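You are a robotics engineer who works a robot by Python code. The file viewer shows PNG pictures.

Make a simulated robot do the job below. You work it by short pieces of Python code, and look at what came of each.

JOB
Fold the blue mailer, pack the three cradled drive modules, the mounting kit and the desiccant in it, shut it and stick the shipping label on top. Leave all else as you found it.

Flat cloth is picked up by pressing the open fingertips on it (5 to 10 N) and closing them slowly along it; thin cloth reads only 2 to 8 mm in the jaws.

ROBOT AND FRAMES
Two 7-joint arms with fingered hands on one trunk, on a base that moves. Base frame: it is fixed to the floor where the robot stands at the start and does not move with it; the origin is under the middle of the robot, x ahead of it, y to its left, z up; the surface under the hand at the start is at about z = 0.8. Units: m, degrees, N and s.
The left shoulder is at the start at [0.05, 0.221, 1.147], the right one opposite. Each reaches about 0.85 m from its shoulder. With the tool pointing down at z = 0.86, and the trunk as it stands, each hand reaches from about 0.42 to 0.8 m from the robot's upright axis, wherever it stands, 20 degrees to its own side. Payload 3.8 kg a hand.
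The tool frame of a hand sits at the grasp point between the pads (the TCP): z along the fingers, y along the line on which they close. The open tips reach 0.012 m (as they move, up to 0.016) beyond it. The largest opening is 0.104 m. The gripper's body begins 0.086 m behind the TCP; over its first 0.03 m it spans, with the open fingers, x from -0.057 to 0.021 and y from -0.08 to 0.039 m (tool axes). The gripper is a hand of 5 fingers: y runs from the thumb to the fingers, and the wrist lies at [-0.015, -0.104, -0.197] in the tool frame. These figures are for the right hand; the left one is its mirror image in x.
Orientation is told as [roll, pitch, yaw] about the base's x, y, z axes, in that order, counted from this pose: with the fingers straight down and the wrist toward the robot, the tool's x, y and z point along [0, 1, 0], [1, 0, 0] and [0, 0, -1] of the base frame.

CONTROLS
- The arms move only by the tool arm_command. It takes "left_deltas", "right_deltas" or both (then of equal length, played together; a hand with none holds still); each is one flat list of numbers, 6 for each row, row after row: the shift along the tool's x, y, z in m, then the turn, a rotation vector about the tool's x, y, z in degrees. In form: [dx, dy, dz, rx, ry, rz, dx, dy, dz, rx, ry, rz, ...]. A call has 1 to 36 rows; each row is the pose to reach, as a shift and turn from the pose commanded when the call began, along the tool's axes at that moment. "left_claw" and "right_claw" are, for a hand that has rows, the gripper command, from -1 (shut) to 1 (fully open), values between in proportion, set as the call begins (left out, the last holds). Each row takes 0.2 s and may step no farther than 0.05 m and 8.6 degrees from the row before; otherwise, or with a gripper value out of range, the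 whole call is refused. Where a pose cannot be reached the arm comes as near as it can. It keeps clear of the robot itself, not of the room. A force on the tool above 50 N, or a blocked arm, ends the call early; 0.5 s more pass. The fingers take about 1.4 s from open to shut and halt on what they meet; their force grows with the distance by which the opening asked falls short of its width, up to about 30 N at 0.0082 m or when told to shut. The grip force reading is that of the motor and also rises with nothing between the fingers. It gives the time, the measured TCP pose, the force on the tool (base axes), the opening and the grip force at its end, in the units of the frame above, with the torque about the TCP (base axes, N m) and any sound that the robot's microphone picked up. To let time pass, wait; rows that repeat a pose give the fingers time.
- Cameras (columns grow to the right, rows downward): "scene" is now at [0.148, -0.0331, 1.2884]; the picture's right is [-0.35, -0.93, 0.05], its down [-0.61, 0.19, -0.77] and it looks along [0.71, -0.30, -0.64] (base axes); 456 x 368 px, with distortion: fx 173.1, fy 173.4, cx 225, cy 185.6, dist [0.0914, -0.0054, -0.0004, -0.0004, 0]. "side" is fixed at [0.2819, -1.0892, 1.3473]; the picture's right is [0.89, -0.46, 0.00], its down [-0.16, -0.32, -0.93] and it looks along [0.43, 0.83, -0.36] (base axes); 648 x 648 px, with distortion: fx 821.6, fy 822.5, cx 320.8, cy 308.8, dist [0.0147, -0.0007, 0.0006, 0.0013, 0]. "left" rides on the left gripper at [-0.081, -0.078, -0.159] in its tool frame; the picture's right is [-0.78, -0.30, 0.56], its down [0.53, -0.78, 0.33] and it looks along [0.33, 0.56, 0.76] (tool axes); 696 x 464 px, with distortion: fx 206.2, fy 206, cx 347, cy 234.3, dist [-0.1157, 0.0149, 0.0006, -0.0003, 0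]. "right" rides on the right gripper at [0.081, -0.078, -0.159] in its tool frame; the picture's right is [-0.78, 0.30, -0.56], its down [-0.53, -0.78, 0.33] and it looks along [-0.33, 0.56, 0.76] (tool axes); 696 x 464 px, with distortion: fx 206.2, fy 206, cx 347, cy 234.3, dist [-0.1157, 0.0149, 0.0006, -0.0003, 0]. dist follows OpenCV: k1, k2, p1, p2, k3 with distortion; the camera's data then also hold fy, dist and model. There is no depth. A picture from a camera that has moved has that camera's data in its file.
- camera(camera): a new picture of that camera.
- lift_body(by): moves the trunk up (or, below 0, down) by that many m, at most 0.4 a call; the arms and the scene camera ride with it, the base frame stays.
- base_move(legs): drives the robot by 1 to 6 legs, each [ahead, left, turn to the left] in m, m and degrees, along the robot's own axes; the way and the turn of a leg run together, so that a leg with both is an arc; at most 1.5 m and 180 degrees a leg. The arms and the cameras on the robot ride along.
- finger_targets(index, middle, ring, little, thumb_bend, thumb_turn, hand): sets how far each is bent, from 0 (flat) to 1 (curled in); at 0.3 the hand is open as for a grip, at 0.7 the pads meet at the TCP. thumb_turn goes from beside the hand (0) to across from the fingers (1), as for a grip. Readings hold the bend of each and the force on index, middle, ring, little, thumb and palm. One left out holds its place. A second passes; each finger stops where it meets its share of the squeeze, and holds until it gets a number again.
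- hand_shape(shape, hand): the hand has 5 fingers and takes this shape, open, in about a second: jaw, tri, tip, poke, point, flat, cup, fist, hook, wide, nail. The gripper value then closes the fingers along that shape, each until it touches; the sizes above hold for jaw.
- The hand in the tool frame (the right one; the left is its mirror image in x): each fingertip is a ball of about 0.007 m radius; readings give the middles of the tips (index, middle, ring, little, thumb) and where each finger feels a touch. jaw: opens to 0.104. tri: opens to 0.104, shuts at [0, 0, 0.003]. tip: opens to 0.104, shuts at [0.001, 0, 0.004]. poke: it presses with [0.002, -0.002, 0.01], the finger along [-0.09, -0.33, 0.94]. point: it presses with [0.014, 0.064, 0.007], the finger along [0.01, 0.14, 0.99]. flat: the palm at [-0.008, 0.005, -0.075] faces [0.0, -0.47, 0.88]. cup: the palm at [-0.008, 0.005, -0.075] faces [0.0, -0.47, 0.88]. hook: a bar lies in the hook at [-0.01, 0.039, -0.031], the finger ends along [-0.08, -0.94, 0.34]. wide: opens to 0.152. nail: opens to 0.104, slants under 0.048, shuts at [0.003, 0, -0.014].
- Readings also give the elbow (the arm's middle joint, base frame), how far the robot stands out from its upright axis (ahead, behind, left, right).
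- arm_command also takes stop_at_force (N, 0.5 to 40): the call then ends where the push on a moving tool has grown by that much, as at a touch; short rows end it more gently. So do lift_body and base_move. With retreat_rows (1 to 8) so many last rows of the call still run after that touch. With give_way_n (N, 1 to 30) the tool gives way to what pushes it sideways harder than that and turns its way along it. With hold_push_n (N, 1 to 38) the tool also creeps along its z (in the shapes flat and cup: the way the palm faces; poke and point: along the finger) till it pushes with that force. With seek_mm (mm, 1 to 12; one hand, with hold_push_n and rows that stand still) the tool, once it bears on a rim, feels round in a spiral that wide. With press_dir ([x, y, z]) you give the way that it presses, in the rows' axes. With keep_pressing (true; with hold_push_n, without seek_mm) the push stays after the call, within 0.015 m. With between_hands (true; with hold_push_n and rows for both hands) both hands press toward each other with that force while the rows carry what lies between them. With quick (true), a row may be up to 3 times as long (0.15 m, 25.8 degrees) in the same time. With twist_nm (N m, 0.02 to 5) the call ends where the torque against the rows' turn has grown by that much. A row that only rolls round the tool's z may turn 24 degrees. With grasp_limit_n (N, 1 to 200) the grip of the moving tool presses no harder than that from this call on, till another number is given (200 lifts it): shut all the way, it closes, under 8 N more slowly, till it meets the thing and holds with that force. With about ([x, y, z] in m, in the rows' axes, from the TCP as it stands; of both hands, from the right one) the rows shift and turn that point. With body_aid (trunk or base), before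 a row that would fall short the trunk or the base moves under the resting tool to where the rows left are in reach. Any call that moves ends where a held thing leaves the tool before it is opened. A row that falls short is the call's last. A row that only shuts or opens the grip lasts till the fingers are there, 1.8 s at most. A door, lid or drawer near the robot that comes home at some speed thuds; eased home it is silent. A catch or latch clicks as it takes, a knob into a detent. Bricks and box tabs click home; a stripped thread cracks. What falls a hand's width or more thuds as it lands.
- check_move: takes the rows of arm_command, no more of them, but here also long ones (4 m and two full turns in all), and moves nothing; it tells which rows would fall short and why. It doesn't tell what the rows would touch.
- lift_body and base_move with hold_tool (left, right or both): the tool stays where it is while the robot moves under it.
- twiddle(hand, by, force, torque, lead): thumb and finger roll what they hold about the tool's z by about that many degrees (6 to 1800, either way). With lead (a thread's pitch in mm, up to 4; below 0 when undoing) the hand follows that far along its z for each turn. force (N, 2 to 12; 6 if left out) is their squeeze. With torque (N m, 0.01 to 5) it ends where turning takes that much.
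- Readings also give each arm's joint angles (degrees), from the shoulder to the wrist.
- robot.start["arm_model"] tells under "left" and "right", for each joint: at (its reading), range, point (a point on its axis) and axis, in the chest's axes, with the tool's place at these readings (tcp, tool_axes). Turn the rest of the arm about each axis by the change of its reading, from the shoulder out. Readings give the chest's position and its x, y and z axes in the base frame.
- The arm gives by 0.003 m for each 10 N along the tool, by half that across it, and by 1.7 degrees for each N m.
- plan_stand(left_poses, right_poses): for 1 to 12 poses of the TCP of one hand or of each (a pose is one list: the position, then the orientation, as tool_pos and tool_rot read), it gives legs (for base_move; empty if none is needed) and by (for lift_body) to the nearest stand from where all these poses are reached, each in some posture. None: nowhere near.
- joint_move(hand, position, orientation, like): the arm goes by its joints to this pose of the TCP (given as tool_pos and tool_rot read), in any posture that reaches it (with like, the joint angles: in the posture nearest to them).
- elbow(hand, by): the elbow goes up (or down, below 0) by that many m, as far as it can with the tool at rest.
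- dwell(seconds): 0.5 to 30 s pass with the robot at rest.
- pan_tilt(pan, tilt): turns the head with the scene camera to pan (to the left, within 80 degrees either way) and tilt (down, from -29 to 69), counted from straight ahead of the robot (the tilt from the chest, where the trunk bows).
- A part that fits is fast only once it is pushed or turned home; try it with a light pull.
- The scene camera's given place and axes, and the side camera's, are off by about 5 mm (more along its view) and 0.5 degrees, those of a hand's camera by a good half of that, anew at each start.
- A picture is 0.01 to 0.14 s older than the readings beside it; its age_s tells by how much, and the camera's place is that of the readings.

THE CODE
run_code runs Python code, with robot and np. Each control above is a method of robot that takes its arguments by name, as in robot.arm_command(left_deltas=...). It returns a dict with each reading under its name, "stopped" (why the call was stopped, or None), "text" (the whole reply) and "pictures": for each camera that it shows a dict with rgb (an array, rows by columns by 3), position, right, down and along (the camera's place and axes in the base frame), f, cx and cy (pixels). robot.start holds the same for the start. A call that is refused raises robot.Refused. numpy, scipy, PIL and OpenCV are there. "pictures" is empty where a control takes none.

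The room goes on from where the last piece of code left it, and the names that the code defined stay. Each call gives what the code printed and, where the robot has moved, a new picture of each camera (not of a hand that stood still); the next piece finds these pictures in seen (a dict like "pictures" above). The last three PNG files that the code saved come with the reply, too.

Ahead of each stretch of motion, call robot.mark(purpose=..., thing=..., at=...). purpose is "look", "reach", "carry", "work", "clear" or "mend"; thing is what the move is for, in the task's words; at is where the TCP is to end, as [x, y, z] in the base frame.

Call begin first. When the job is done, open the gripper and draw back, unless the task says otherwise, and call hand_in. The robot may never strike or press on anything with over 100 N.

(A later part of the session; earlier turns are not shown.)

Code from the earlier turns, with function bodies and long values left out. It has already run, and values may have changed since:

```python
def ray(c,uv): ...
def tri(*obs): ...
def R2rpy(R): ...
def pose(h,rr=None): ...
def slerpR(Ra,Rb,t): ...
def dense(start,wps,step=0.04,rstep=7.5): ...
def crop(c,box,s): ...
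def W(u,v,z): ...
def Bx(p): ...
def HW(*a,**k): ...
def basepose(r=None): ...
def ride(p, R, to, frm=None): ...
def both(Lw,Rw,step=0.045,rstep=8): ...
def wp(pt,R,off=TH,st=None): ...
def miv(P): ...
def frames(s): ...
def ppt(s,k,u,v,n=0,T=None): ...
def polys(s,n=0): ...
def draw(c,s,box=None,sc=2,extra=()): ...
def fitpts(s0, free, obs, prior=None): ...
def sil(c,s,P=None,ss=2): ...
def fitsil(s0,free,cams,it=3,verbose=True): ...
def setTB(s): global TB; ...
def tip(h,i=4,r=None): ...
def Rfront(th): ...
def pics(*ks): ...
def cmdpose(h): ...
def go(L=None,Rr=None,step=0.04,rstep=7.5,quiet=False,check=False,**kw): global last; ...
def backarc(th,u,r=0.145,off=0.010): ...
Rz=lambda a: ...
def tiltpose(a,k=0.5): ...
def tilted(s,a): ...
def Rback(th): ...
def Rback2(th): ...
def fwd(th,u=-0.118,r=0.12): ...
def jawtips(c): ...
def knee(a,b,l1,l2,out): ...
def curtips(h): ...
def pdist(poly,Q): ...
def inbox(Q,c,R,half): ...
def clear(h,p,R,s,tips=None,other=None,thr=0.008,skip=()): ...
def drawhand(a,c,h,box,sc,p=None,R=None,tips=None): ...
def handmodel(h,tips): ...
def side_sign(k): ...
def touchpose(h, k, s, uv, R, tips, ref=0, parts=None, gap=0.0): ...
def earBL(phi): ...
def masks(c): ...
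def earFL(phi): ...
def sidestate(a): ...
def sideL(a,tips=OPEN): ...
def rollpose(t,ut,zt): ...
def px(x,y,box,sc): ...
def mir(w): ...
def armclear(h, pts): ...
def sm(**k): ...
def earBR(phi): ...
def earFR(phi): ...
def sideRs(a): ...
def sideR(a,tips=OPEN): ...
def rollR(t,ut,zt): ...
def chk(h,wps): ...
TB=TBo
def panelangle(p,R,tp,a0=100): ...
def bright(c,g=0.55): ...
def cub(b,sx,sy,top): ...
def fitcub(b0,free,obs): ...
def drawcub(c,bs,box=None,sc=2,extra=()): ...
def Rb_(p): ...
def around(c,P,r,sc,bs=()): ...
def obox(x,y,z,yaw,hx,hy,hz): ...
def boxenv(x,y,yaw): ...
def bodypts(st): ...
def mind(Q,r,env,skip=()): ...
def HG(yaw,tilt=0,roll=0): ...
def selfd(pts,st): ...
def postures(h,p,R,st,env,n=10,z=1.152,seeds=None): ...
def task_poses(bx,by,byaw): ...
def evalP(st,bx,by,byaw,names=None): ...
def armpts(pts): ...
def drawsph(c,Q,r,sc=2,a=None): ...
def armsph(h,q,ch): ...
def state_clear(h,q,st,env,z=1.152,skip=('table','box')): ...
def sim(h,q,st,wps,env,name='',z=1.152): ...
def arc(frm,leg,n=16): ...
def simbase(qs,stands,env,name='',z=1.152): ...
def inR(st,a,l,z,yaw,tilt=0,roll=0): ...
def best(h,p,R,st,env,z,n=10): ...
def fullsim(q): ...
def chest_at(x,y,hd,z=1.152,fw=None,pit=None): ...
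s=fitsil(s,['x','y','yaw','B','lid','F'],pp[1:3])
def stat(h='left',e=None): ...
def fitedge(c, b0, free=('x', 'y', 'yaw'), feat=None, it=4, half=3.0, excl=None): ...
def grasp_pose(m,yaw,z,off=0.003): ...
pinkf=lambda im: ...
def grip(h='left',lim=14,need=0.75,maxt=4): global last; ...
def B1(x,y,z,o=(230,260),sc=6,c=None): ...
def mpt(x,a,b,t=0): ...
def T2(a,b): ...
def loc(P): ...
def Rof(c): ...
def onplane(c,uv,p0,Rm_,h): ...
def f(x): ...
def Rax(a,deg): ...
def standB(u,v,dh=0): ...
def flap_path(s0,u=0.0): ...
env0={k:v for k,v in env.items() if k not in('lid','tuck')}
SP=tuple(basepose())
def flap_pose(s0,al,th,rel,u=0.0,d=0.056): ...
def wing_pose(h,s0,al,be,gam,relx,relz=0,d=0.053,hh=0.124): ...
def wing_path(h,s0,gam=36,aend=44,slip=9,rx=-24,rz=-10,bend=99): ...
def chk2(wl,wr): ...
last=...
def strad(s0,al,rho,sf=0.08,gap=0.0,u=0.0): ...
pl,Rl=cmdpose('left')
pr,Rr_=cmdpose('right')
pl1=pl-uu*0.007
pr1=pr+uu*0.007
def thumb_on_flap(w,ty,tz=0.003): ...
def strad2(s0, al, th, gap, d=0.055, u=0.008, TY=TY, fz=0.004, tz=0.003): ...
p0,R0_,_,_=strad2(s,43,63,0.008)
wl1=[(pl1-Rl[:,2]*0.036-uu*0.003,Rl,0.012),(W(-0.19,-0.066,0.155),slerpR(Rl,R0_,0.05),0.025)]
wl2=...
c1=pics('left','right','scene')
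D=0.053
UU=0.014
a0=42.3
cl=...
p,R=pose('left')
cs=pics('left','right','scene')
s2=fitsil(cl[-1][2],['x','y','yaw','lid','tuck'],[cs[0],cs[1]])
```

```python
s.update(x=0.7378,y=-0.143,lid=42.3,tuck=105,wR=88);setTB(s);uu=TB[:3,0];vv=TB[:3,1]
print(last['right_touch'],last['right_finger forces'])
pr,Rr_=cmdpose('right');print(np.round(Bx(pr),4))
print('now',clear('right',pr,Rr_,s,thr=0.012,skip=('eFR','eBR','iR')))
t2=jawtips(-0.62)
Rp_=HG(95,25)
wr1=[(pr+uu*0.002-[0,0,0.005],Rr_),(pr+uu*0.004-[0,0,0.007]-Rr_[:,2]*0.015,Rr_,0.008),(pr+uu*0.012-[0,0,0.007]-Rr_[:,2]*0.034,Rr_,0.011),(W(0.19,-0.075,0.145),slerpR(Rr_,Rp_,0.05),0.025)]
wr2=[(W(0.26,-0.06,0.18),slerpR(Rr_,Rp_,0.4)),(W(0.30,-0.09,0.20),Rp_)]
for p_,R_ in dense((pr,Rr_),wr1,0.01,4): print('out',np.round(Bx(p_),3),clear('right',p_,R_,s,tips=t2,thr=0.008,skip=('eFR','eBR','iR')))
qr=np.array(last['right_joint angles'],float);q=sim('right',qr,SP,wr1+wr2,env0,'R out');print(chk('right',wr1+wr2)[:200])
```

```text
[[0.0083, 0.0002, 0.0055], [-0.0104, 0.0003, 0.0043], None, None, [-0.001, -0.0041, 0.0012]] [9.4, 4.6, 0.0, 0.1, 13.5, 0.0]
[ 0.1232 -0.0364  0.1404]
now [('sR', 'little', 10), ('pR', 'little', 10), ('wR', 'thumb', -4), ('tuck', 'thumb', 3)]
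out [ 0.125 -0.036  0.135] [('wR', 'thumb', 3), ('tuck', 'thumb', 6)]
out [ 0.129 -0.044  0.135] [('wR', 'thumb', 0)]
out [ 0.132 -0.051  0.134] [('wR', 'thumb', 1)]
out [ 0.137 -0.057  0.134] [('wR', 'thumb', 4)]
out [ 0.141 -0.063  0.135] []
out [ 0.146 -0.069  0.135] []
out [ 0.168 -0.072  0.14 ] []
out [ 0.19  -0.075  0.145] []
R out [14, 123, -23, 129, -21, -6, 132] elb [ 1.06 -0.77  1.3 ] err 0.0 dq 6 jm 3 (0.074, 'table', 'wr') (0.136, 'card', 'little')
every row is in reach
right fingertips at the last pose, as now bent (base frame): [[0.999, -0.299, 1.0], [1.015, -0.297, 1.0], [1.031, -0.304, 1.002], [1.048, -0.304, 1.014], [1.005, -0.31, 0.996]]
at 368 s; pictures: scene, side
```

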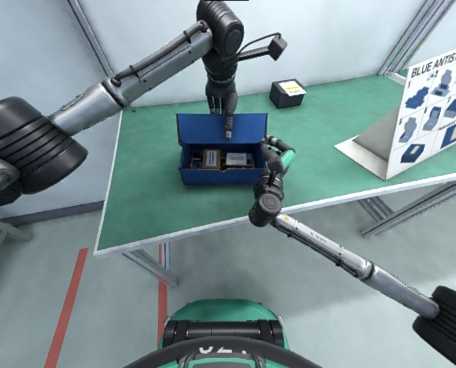

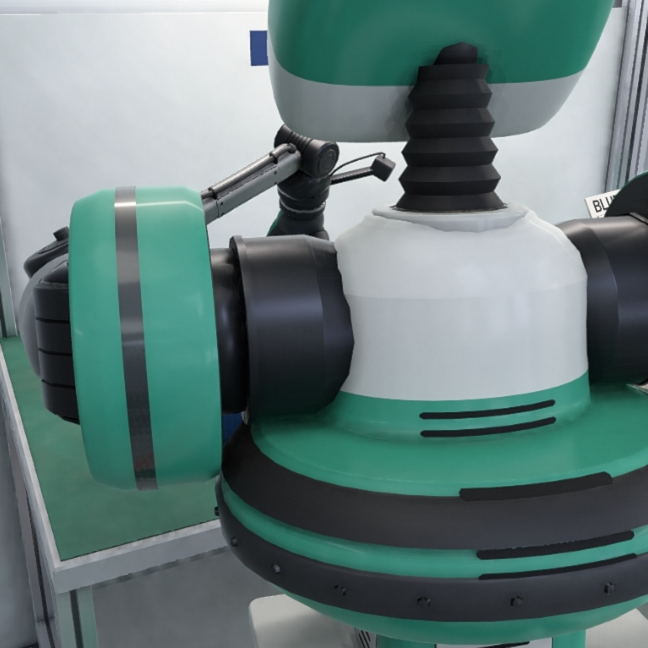

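```python
Rp_=HG(110,8)
wr1=[(pr+uu*0.001-[0,0,0.005],Rr_),(pr+uu*0.003-[0,0,0.007]-vv*0.024,Rr_,0.008),(pr+uu*0.012-[0,0,0.006]-vv*0.036,Rr_,0.013),(W(0.19,-0.07,0.145),slerpR(Rr_,Rp_,0.05),0.03)]
wr2=[(W(0.24,0.0,0.17),slerpR(Rr_,Rp_,0.35)),(W(0.28,0.03,0.17),slerpR(Rr_,Rp_,0.7)),(W(0.29,0.02,0.17),Rp_)]
for p_,R_ in dense((pr,Rr_),wr1+wr2,0.01,4):
    o=clear('right',p_,R_,s,tips=t2,thr=0.008,skip=('eFR','eBR','iR'))
    if o: print('out',np.round(Bx(p_),3),o)
q=sim('right',qr,SP,wr1+wr2,env0,'R out');print(chk('right',wr1+wr2)[:100])
robot.mark(purpose="clear",thing="right wing of the mailer's lid",at=[float(v) for v in wr2[-1][0]])
go(Rr=[(pr,Rr_)]*4+wr1+wr2,right_claw=-0.6,rstep=8.4);stat('right',env0)
print(last['left_contact_force'],last['left_finger forces'],last['left_touch'])
cs=pics('left','right','scene')
s2=fitsil(s,['x','y','yaw','lid','tuck'],[cs[0],cs[1]])
draw(bright(cs[0]),s2,(200,130,560,440),3).save('/tmp/a.png')
draw(bright(cs[1]),s2,None,1.6).save('/tmp/c.png')
```

```text
out [ 0.124 -0.036  0.135] [('wR', 'thumb', 4), ('tuck', 'thumb', 6)]
out [ 0.125 -0.042  0.135] [('wR', 'thumb', 4), ('tuck', 'thumb', 8)]
out [ 0.125 -0.048  0.134] [('wR', 'thumb', 5)]
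out [ 0.126 -0.054  0.134] [('wR', 'thumb', 8)]
R out [119, 65, -116, 90, 113, -39, -20] elb [ 1.1  -0.64  1.19] err 0.0 dq 23 jm 3 (0.073, 'table', 'wr') (0.092, 'card', 'palm')
every row is in reach
right fingertips at the last pose, as now bent (base frame): [[1.016, -0.192, 
t 375.0 stopped: None  []
  right [1.0219, -0.1957, 0.9717] [0.2, -8.0, 110.1] F [0.2, -0.7, 0.1] open 0.019 ff [0.0, 0.0, 0.0, 0.0, 0.0, 0.0] q [90.8, 65.7, -78.9, 89.8, 98.0, -50.3, -15.6]
  elbow [1.0983, -0.6436, 1.1318] arm 0.108 card wr hand 0.103 card palm chest z 1.1491
[-0.8, -0.6, 3.1] [1.8, 2.3, 0.8, 0.1, 3.0, 0.0] [[-0.007, 0.0475, 0.0086], [0.0112, 0.0483, 0.0101], [0.0271, 0.042, 0.0048], None, [0.0005, -0.0445, 0.0046]]
{'x': 0.7389, 'y': -0.1419, 'yaw': -14.7, 'lid': 46.0, 'tuck': 107.2} 10.14
at 375 s; pictures: scene, right, side, a.png, c.png
```

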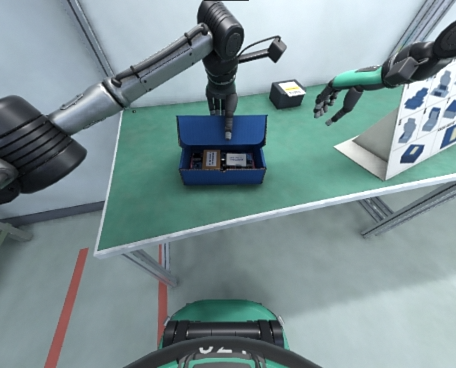

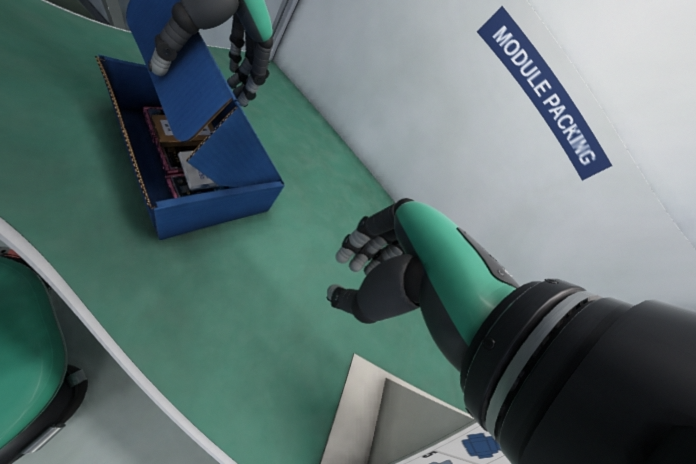

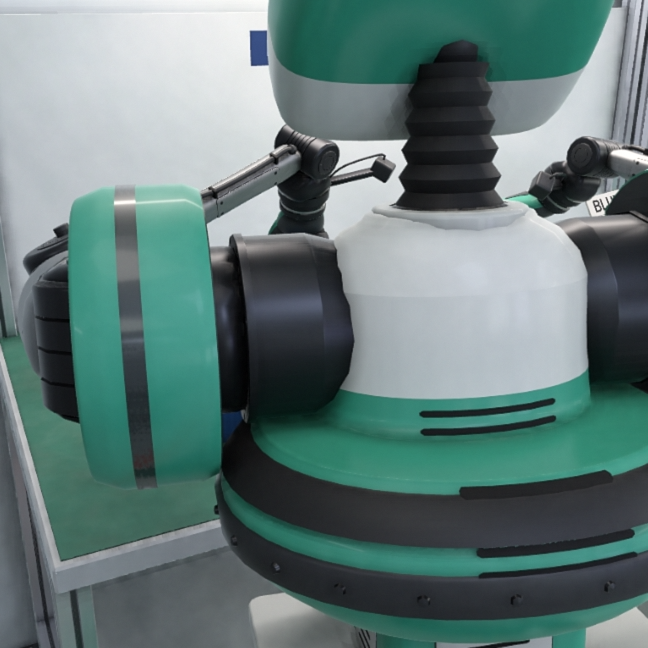

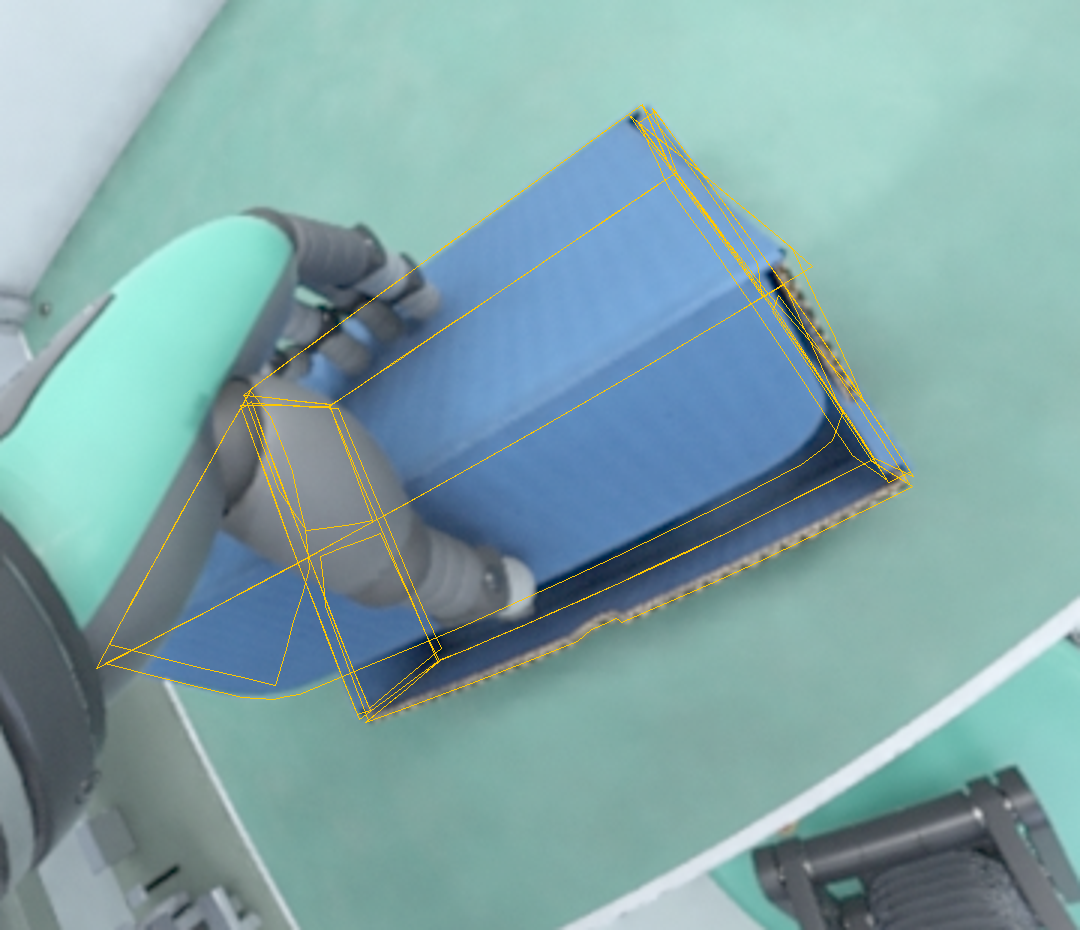

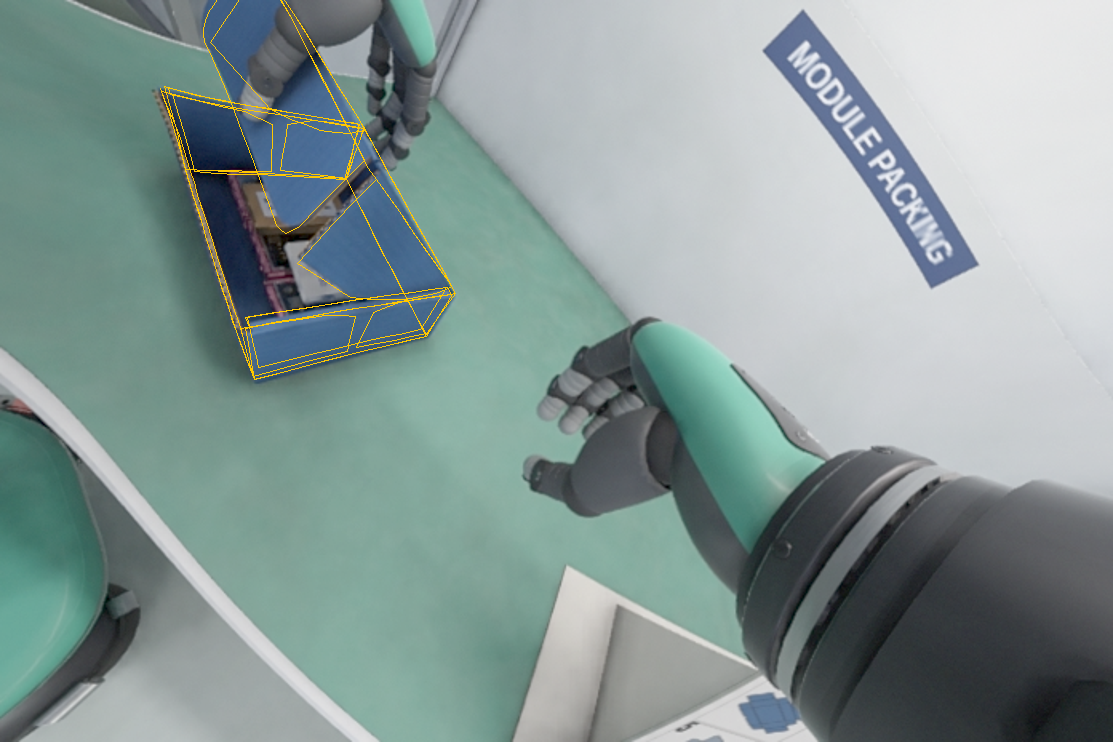

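```python
s.update(x=0.7384,y=-0.1425,yaw=-14.6,lid=44,tuck=108,wR=88,wL=88);setTB(s);uu=TB[:3,0];vv=TB[:3,1]
HG_=W(0,0.0885,0.080)
pl,Rl=cmdpose('left');tipsL=np.array(last['left_fingertips'])
def swing(p,R,deg): Q=Rax(uu,deg);return HG_+Q@(p-HG_),Q@R
for dg in (0,10,20,24,27):
    p,R=swing(pl,Rl,dg);print(dg,'idx',np.round(Bx(p+R@tipsL[0]),4),'thumb',np.round(Bx(p+R@tipsL[4]),4),'tip',np.round(Bx(ppt(dict(s,lid=44+dg),'tuck',0,0.397)),4))
robot.mark(purpose="work",thing="lid of the mailer",at=[float(v) for v in swing(pl,Rl,27)[0]])
go(L=[swing(pl,Rl,d) for d in (6,12,18,22,25,27)],step=0.008,rstep=3,stop_at_force=14)
p,R=pose('left');print(np.round(Bx(p),4),last['left_touch'],[np.round(Bx(p+R@np.array(t)),4).tolist() for t in last['left_fingertips']])
cs=pics('left','right','scene')
s2=fitsil(dict(s,lid=70),['x','y','yaw','lid','tuck'],[cs[0],cs[1]])
crop(bright(cs[0]),(230,130,560,440),3.2).save('/tmp/a.png')
crop(bright(cs[1]),(70,20,310,260),4.2).save('/tmp/c.png')
draw(bright(cs[1]),s2,(70,20,310,260),4.2).save('/tmp/b.png')
```

```text
0 idx [0.0225 0.0459 0.1383] thumb [ 0.0156 -0.0502  0.1636] tip [ 0.     -0.0543  0.1445]
10 idx [0.0225 0.0365 0.1301] thumb [ 0.0156 -0.0626  0.1383] tip [ 0.     -0.0636  0.1185]
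20 idx [0.0225 0.0286 0.1203] thumb [ 0.0156 -0.0704  0.1112] tip [-0.     -0.0683  0.0914]
24 idx [0.0225 0.0259 0.116 ] thumb [ 0.0156 -0.0722  0.1   ] tip [-0.     -0.0688  0.0803]
27 idx [0.0225 0.0241 0.1126] thumb [ 0.0156 -0.073   0.0916] tip [ 0.     -0.0687  0.0721]
t 377.9 stopped: None  []
  left [0.7477, -0.1732, 0.9078] [-0.1, -12.1, 75.3] F [-1.5, -0.1, 2.7] open 0.0887 ff [1.1, 1.0, 1.0, 0.1, 2.5, 0.0] q [77.3, 24.3, -79.0, 104.5, 24.1, -85.2, 77.3]
[ 0.0167 -0.0274  0.1078] [[-0.0055, 0.0479, 0.0084], [0.0106, 0.047, 0.0083], [0.0273, 0.042, 0.0048], None, [-0.0003, -0.0473, 0.005]] [[0.0229, 0.0237, 0.115], [0.0064, 0.023, 0.116], [-0.0104, 0.0164, 0.1175], [-0.0253, 0.0156, 0.1315], [0.0173, -0.0781, 0.0935]]
{'x': 0.7399, 'y': -0.1421, 'yaw': -14.6, 'lid': 74.5, 'tuck': 102.0} 8.55
at 378 s; pictures: scene, left, side, a.png, c.png, b.png
```

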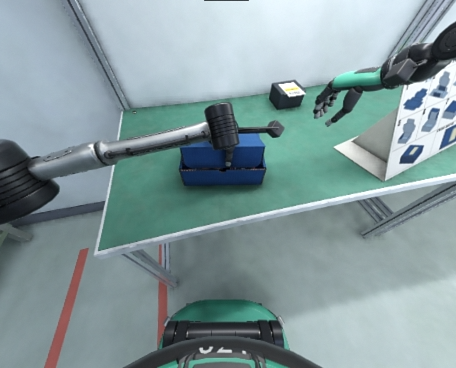

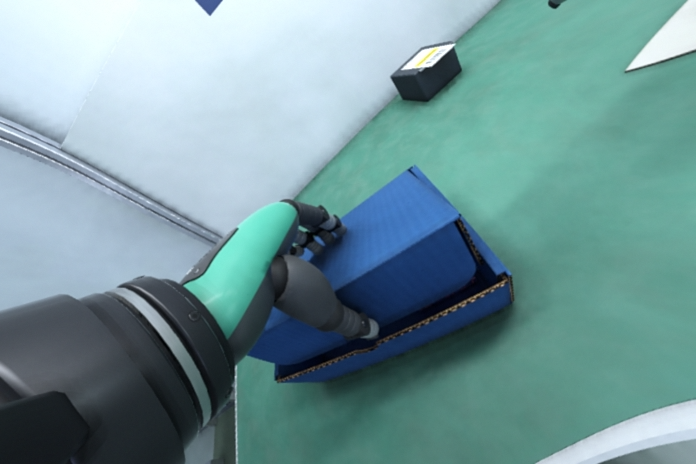

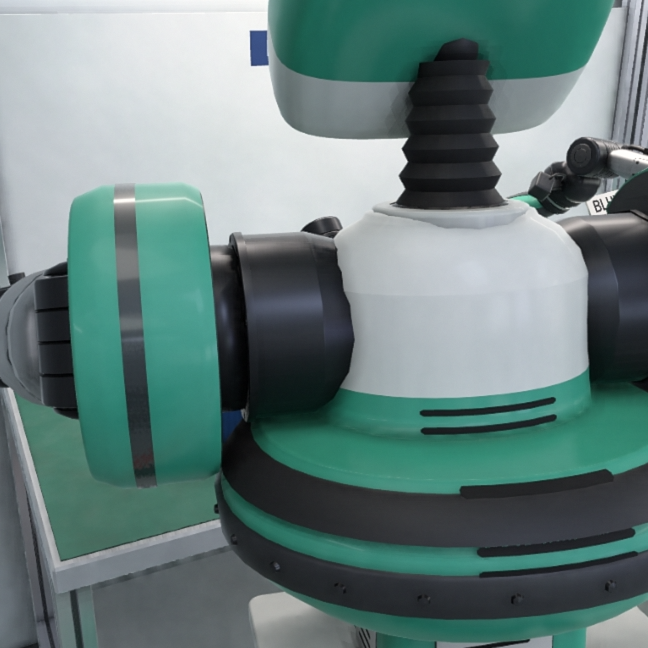

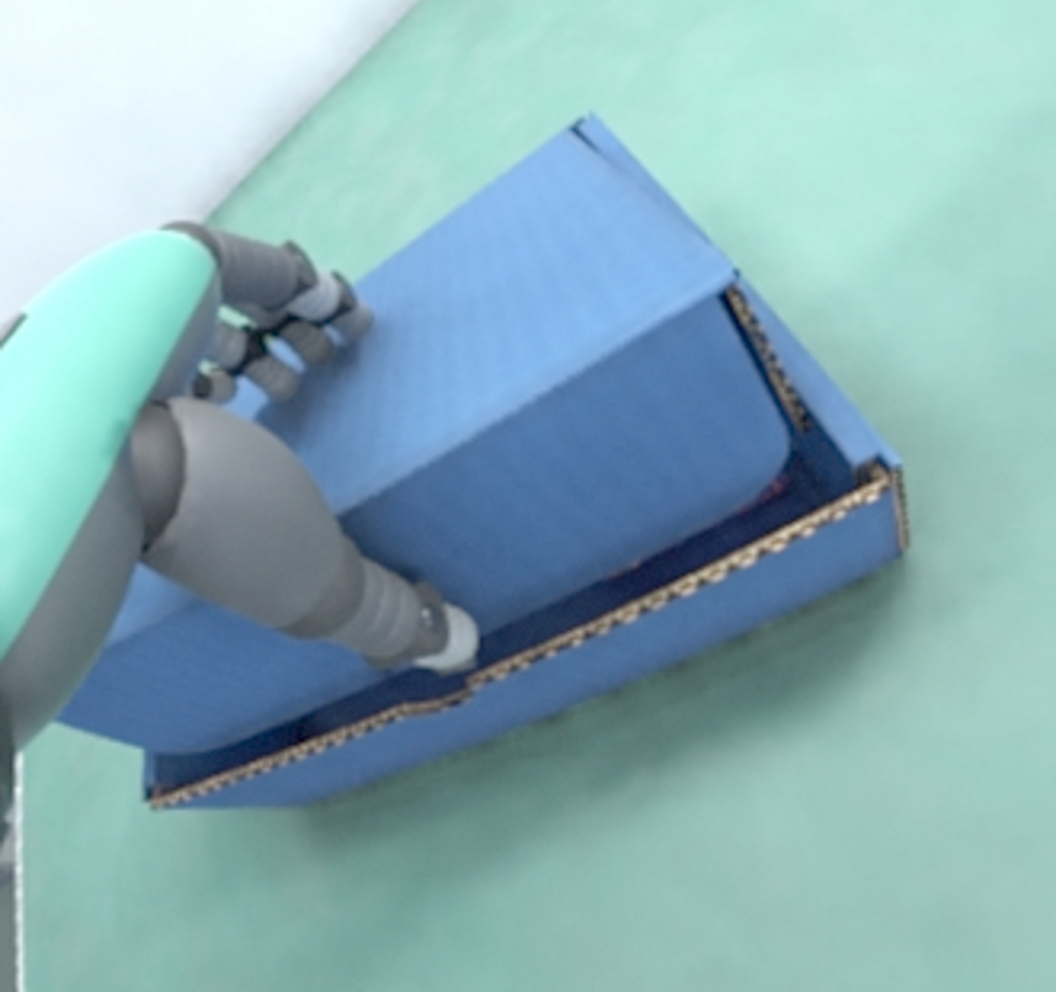

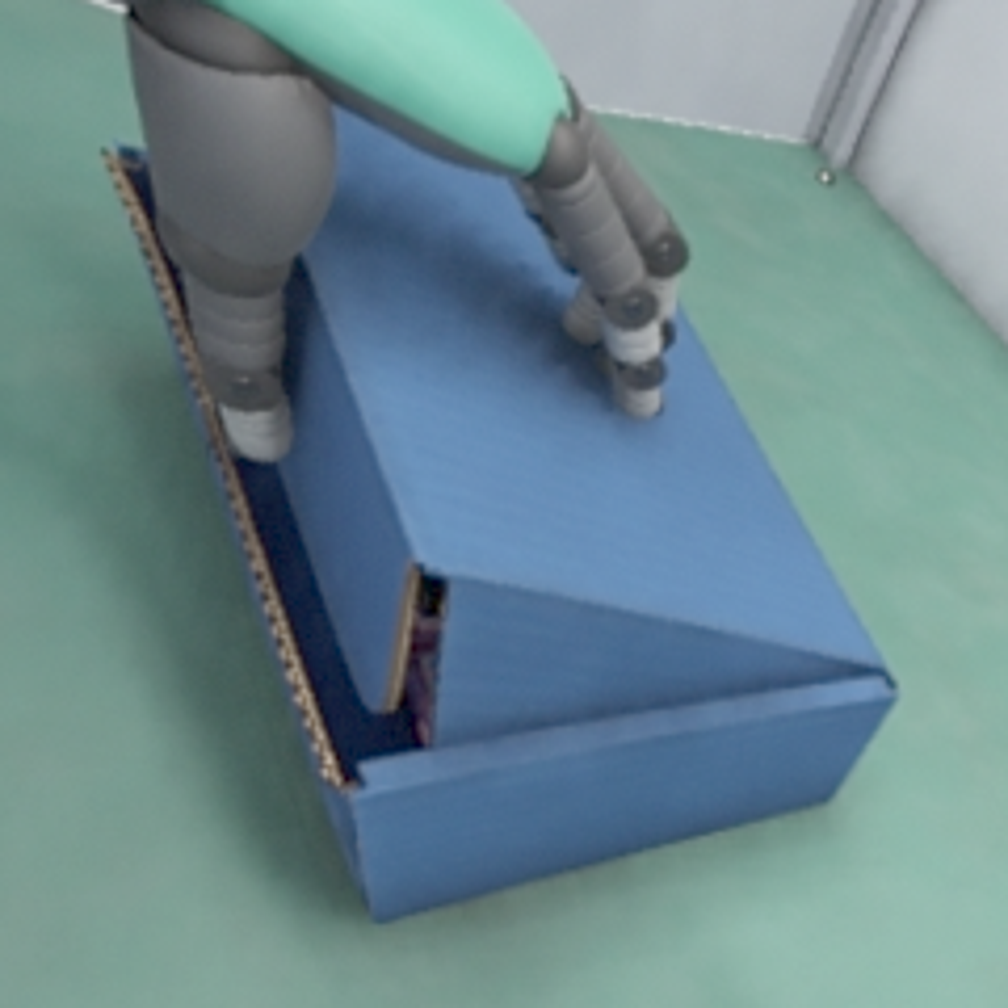

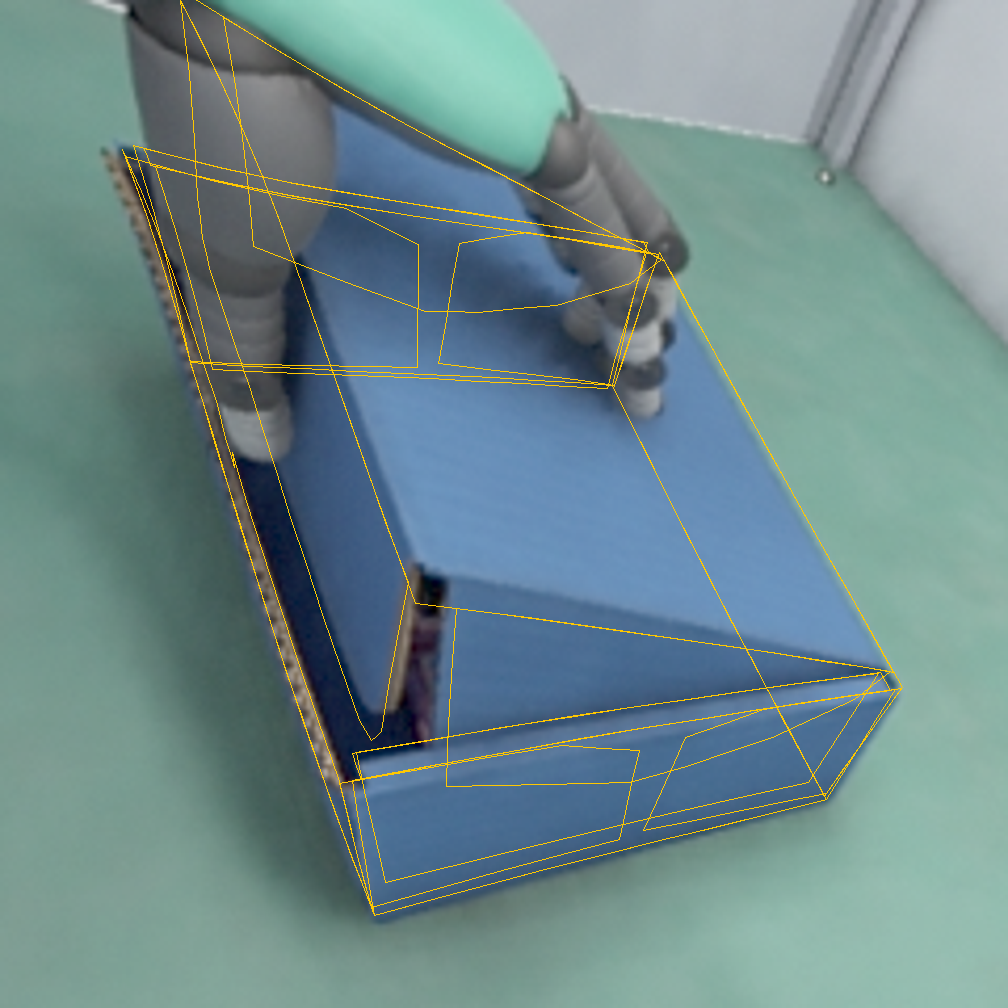

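```python
oL,sL_=(230,130),3.2;oR,sR_=(70,20),4.2
for n,a,b in [('lid FR',(420,560),(738,272)),('F top R',(350,785),(893,472)),('wall R front inner',(357,762),(853,465)),('wing/wall',(432,742),(808,432))]:
    r=tri((cs[1],px(*a,oR,sR_)),(cs[0],px(*b,oL,sL_)));print(n,np.round(Bx(r[0]),4),r[1])
# flap's lower edge: intersect the two viewing planes
def edge(cA,pa,cB,pb):
    def plane(c,pts): 
        a,b=[ray(c,q) for q in pts];n=np.cross(a,b);return n/np.linalg.norm(n),c['position']
    (n1,o1),(n2,o2)=plane(cA,pa),plane(cB,pb);out=[]
    for u in (0.03,0.08):
        out.append(np.round(Bx(np.linalg.solve(np.array([n1,n2,TB[:3,0]]),[n1@o1,n2@o2,TB[:3,0]@W(u,0,0)])),4))
    return out
print('flap tip',edge(cs[0],[px(500,632,oL,sL_),px(720,517,oL,sL_)],cs[1],[px(283,480,oR,sR_),px(352,675,oR,sR_)]))
print('F top',edge(cs[0],[px(500,670,oL,sL_),px(860,493,oL,sL_)],cs[1],[px(230,480,oR,sR_),px(330,760,oR,sR_)]))
print('crease',edge(cs[0],[px(400,487,oL,sL_),px(700,300,oL,sL_)],cs[1],[px(320,310,oR,sR_),px(410,550,oR,sR_)]))
```

```text
lid FR [ 0.116  -0.0629  0.1443] [array([ 1.1, -0.9]), array([1.9, 1.3])]
F top R [ 0.1263 -0.0829  0.0762] [array([ 0.8, -0.5]), array([1. , 0.9])]
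wall R front inner [ 0.1203 -0.0787  0.0776] [array([ 1.6, -1. ]), array([2.2, 1.8])]
wing/wall [ 0.1165 -0.0618  0.073 ] [array([-0.5,  0.4]), array([-0.7, -0.6])]
flap tip [array([ 0.03  , -0.0758,  0.0806]), array([ 0.08  , -0.0758,  0.0847])]
F top [array([ 0.03  , -0.0899,  0.0961]), array([ 0.08  , -0.0887,  0.094 ])]
crease [array([ 0.03  , -0.0673,  0.1488]), array([ 0.08  , -0.0671,  0.1501])]
at 378 s; pictures: none, as the robot has not moved
```

```python
pl,Rl=cmdpose('left');tipsL=np.array(last['left_fingertips']);fI=tipsL[0].copy();fI[0]=0;tT=tipsL[4].copy();tT[0]=0
c0=pl+Rl@fI;print(np.round(Bx(c0),4),np.round(Bx(pl+Rl@tT),4))
dist=np.linalg.norm(fI-tT);off=np.degrees(np.arctan2(fI[2]-tT[2],fI[1]-tT[1]))
def press(dg,zt):
    c=HG_+Rax(uu,dg)@(c0-HG_);t=np.degrees(np.arcsin((c[2]-0.8-zt)/dist))+off
    R=HW(0,t);return c-R@fI,R
ws=[press(dg,zt) for dg,zt in [(3,0.0905),(7,0.091),(12,0.093),(17,0.096),(21,0.098),(24,0.099)]]
for p,R in ws: print(np.round(Bx(p+R@fI),4),np.round(Bx(p+R@tT),4),np.round(R2rpy(R),1))
robot.mark(purpose="work",thing="lid of the mailer",at=[float(v) for v in ws[-1][0]])
go(L=ws,step=0.004,rstep=2.5,stop_at_force=16)
print([l for l in last['text'].split('\n') if 'heard' in l])
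p,R=pose('left');print(np.round(Bx(p),4),last['left_touch'],[np.round(Bx(p+R@np.array(t)),4).tolist() for t in last['left_fingertips']])
cs=pics('left','right','scene')
crop(bright(cs[0]),(230,130,560,440),3.2).save('/tmp/a.png')
crop(bright(cs[1]),(70,20,310,260),4.2).save('/tmp/c.png')
```

```text
[0.017  0.0238 0.1141] [ 0.0169 -0.0779  0.0926]
[0.017  0.0221 0.1107] [ 0.017  -0.0799  0.0905] [  0.  -11.4  75.4]
[0.017  0.0201 0.106 ] [ 0.017  -0.0828  0.091 ] [ 0.  -8.5 75.4]
[0.017  0.0181 0.1   ] [ 0.017  -0.0856  0.093 ] [ 0.  -4.  75.4]
[0.017  0.0167 0.0937] [ 0.017  -0.0873  0.096 ] [-0.   1.1 75.4]
[0.017  0.0159 0.0887] [ 0.017  -0.0877  0.098 ] [ 0.   5.  75.4]
[0.017  0.0155 0.0849] [ 0.017  -0.0875  0.099 ] [ 0.   7.6 75.4]
t 380.9 stopped: stopped in row 12 (left hand): the held thing left the tool; the commanded pose is now the measured one  []
  left [0.7446, -0.1781, 0.8972] [-0.2, 5.2, 75.2] F [0.2, -0.3, 0.5] open 0.0906 ff [0.0, 0.0, 0.1, 0.1, 0.0, 0.1] q [77.9, 20.2, -73.0, 93.6, 41.7, -88.2, 67.3]
[]
Traceback (most recent call last):
  File "code220", line 12, in <module>
    p,R=pose('left');print(np.round(Bx(p),4),last['left_touch'],[np.round(Bx(p+R@np.array(t)),4).tolist() for t in last['left_fingertips']])
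                                             ~~~~^^^^^^^^^^^^^^
KeyError: 'left_touch'
at 381 s; pictures: scene, left, side
```

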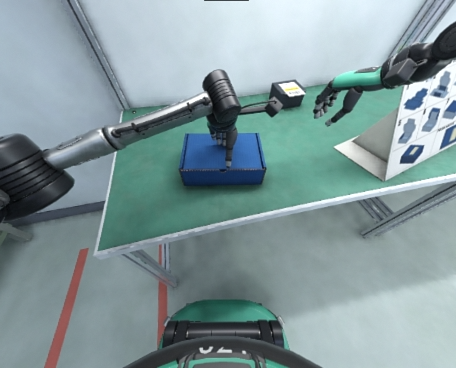

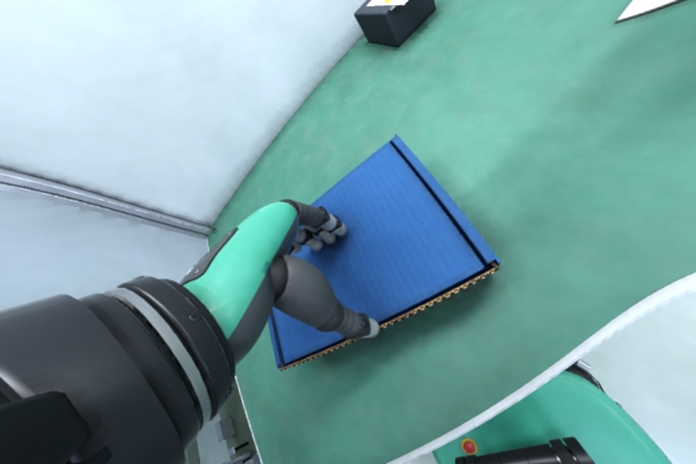

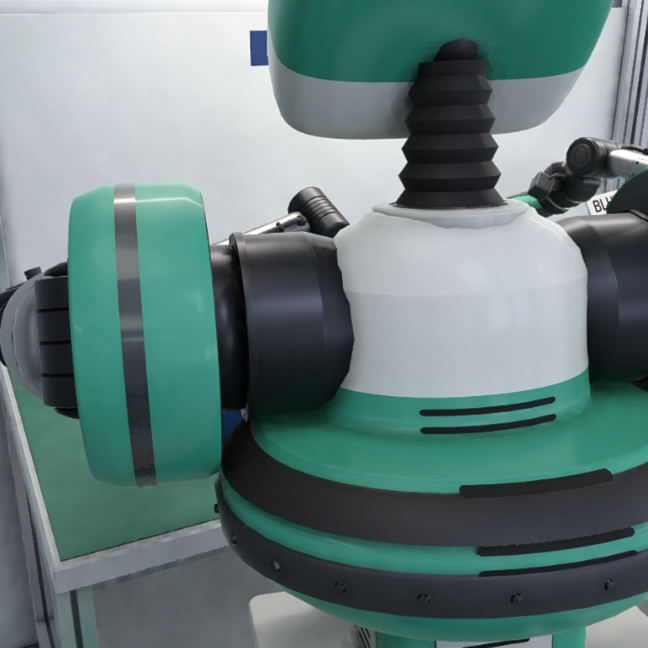

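```python
cs=pics('right','left','scene','side')
import inspect
print(s)
print(last.keys())
from PIL import Image
Image.fromarray(cs[0]['rgb']).resize((1392,928),Image.BICUBIC).save('r.png')
Image.fromarray(cs[1]['rgb']).resize((1392,928),Image.BICUBIC).save('l.png')
Image.fromarray(cs[3]['rgb']).resize((1296,1296),Image.BICUBIC).save('sd.png')
```

```text
{'x': 0.7384, 'y': -0.1425, 'yaw': -14.6, 'z': 0.0, 'rx': 0.0, 'ry': 0.0, 'F': 88, 'B': np.float64(86.0), 'eFL': 90, 'eFR': 90, 'eBL': 90, 'eBR': 90, 'sL': 90, 'pL': 90, 'iL': 90, 'sR': 90, 'pR': 90, 'iR': 90, 'lid': 44, 'wL': 88, 'wR': 88, 'tuck': 108}
dict_keys(['stopped', 'text', 'clock', 'left_tool_pos', 'left_tool_rot', 'left_contact_force', 'left_ft_torque', 'left_opening', 'left_grip_force', 'left_shape', 'left_bend', 'left_finger forces', 'left_fingertips', 'left_joint angles', 'left_elbow', 'right_tool_pos', 'right_tool_rot', 'right_contact_force', 'right_ft_torque', 'right_opening', 'right_grip_force', 'right_shape', 'right_bend', 'right_finger forces', 'right_fingertips', 'right_joint angles', 'right_elbow', "left joints allow a turn about the tool's z of", 'trunk travel left (down, up)', 'robot x, y, heading', 'stands out', 'chest position', 'chest axes', 'head pan, tilt', 'stopped in row 12 (left hand)', 'pictures'])
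at 381 s; pictures: r.png, l.png, sd.png
```

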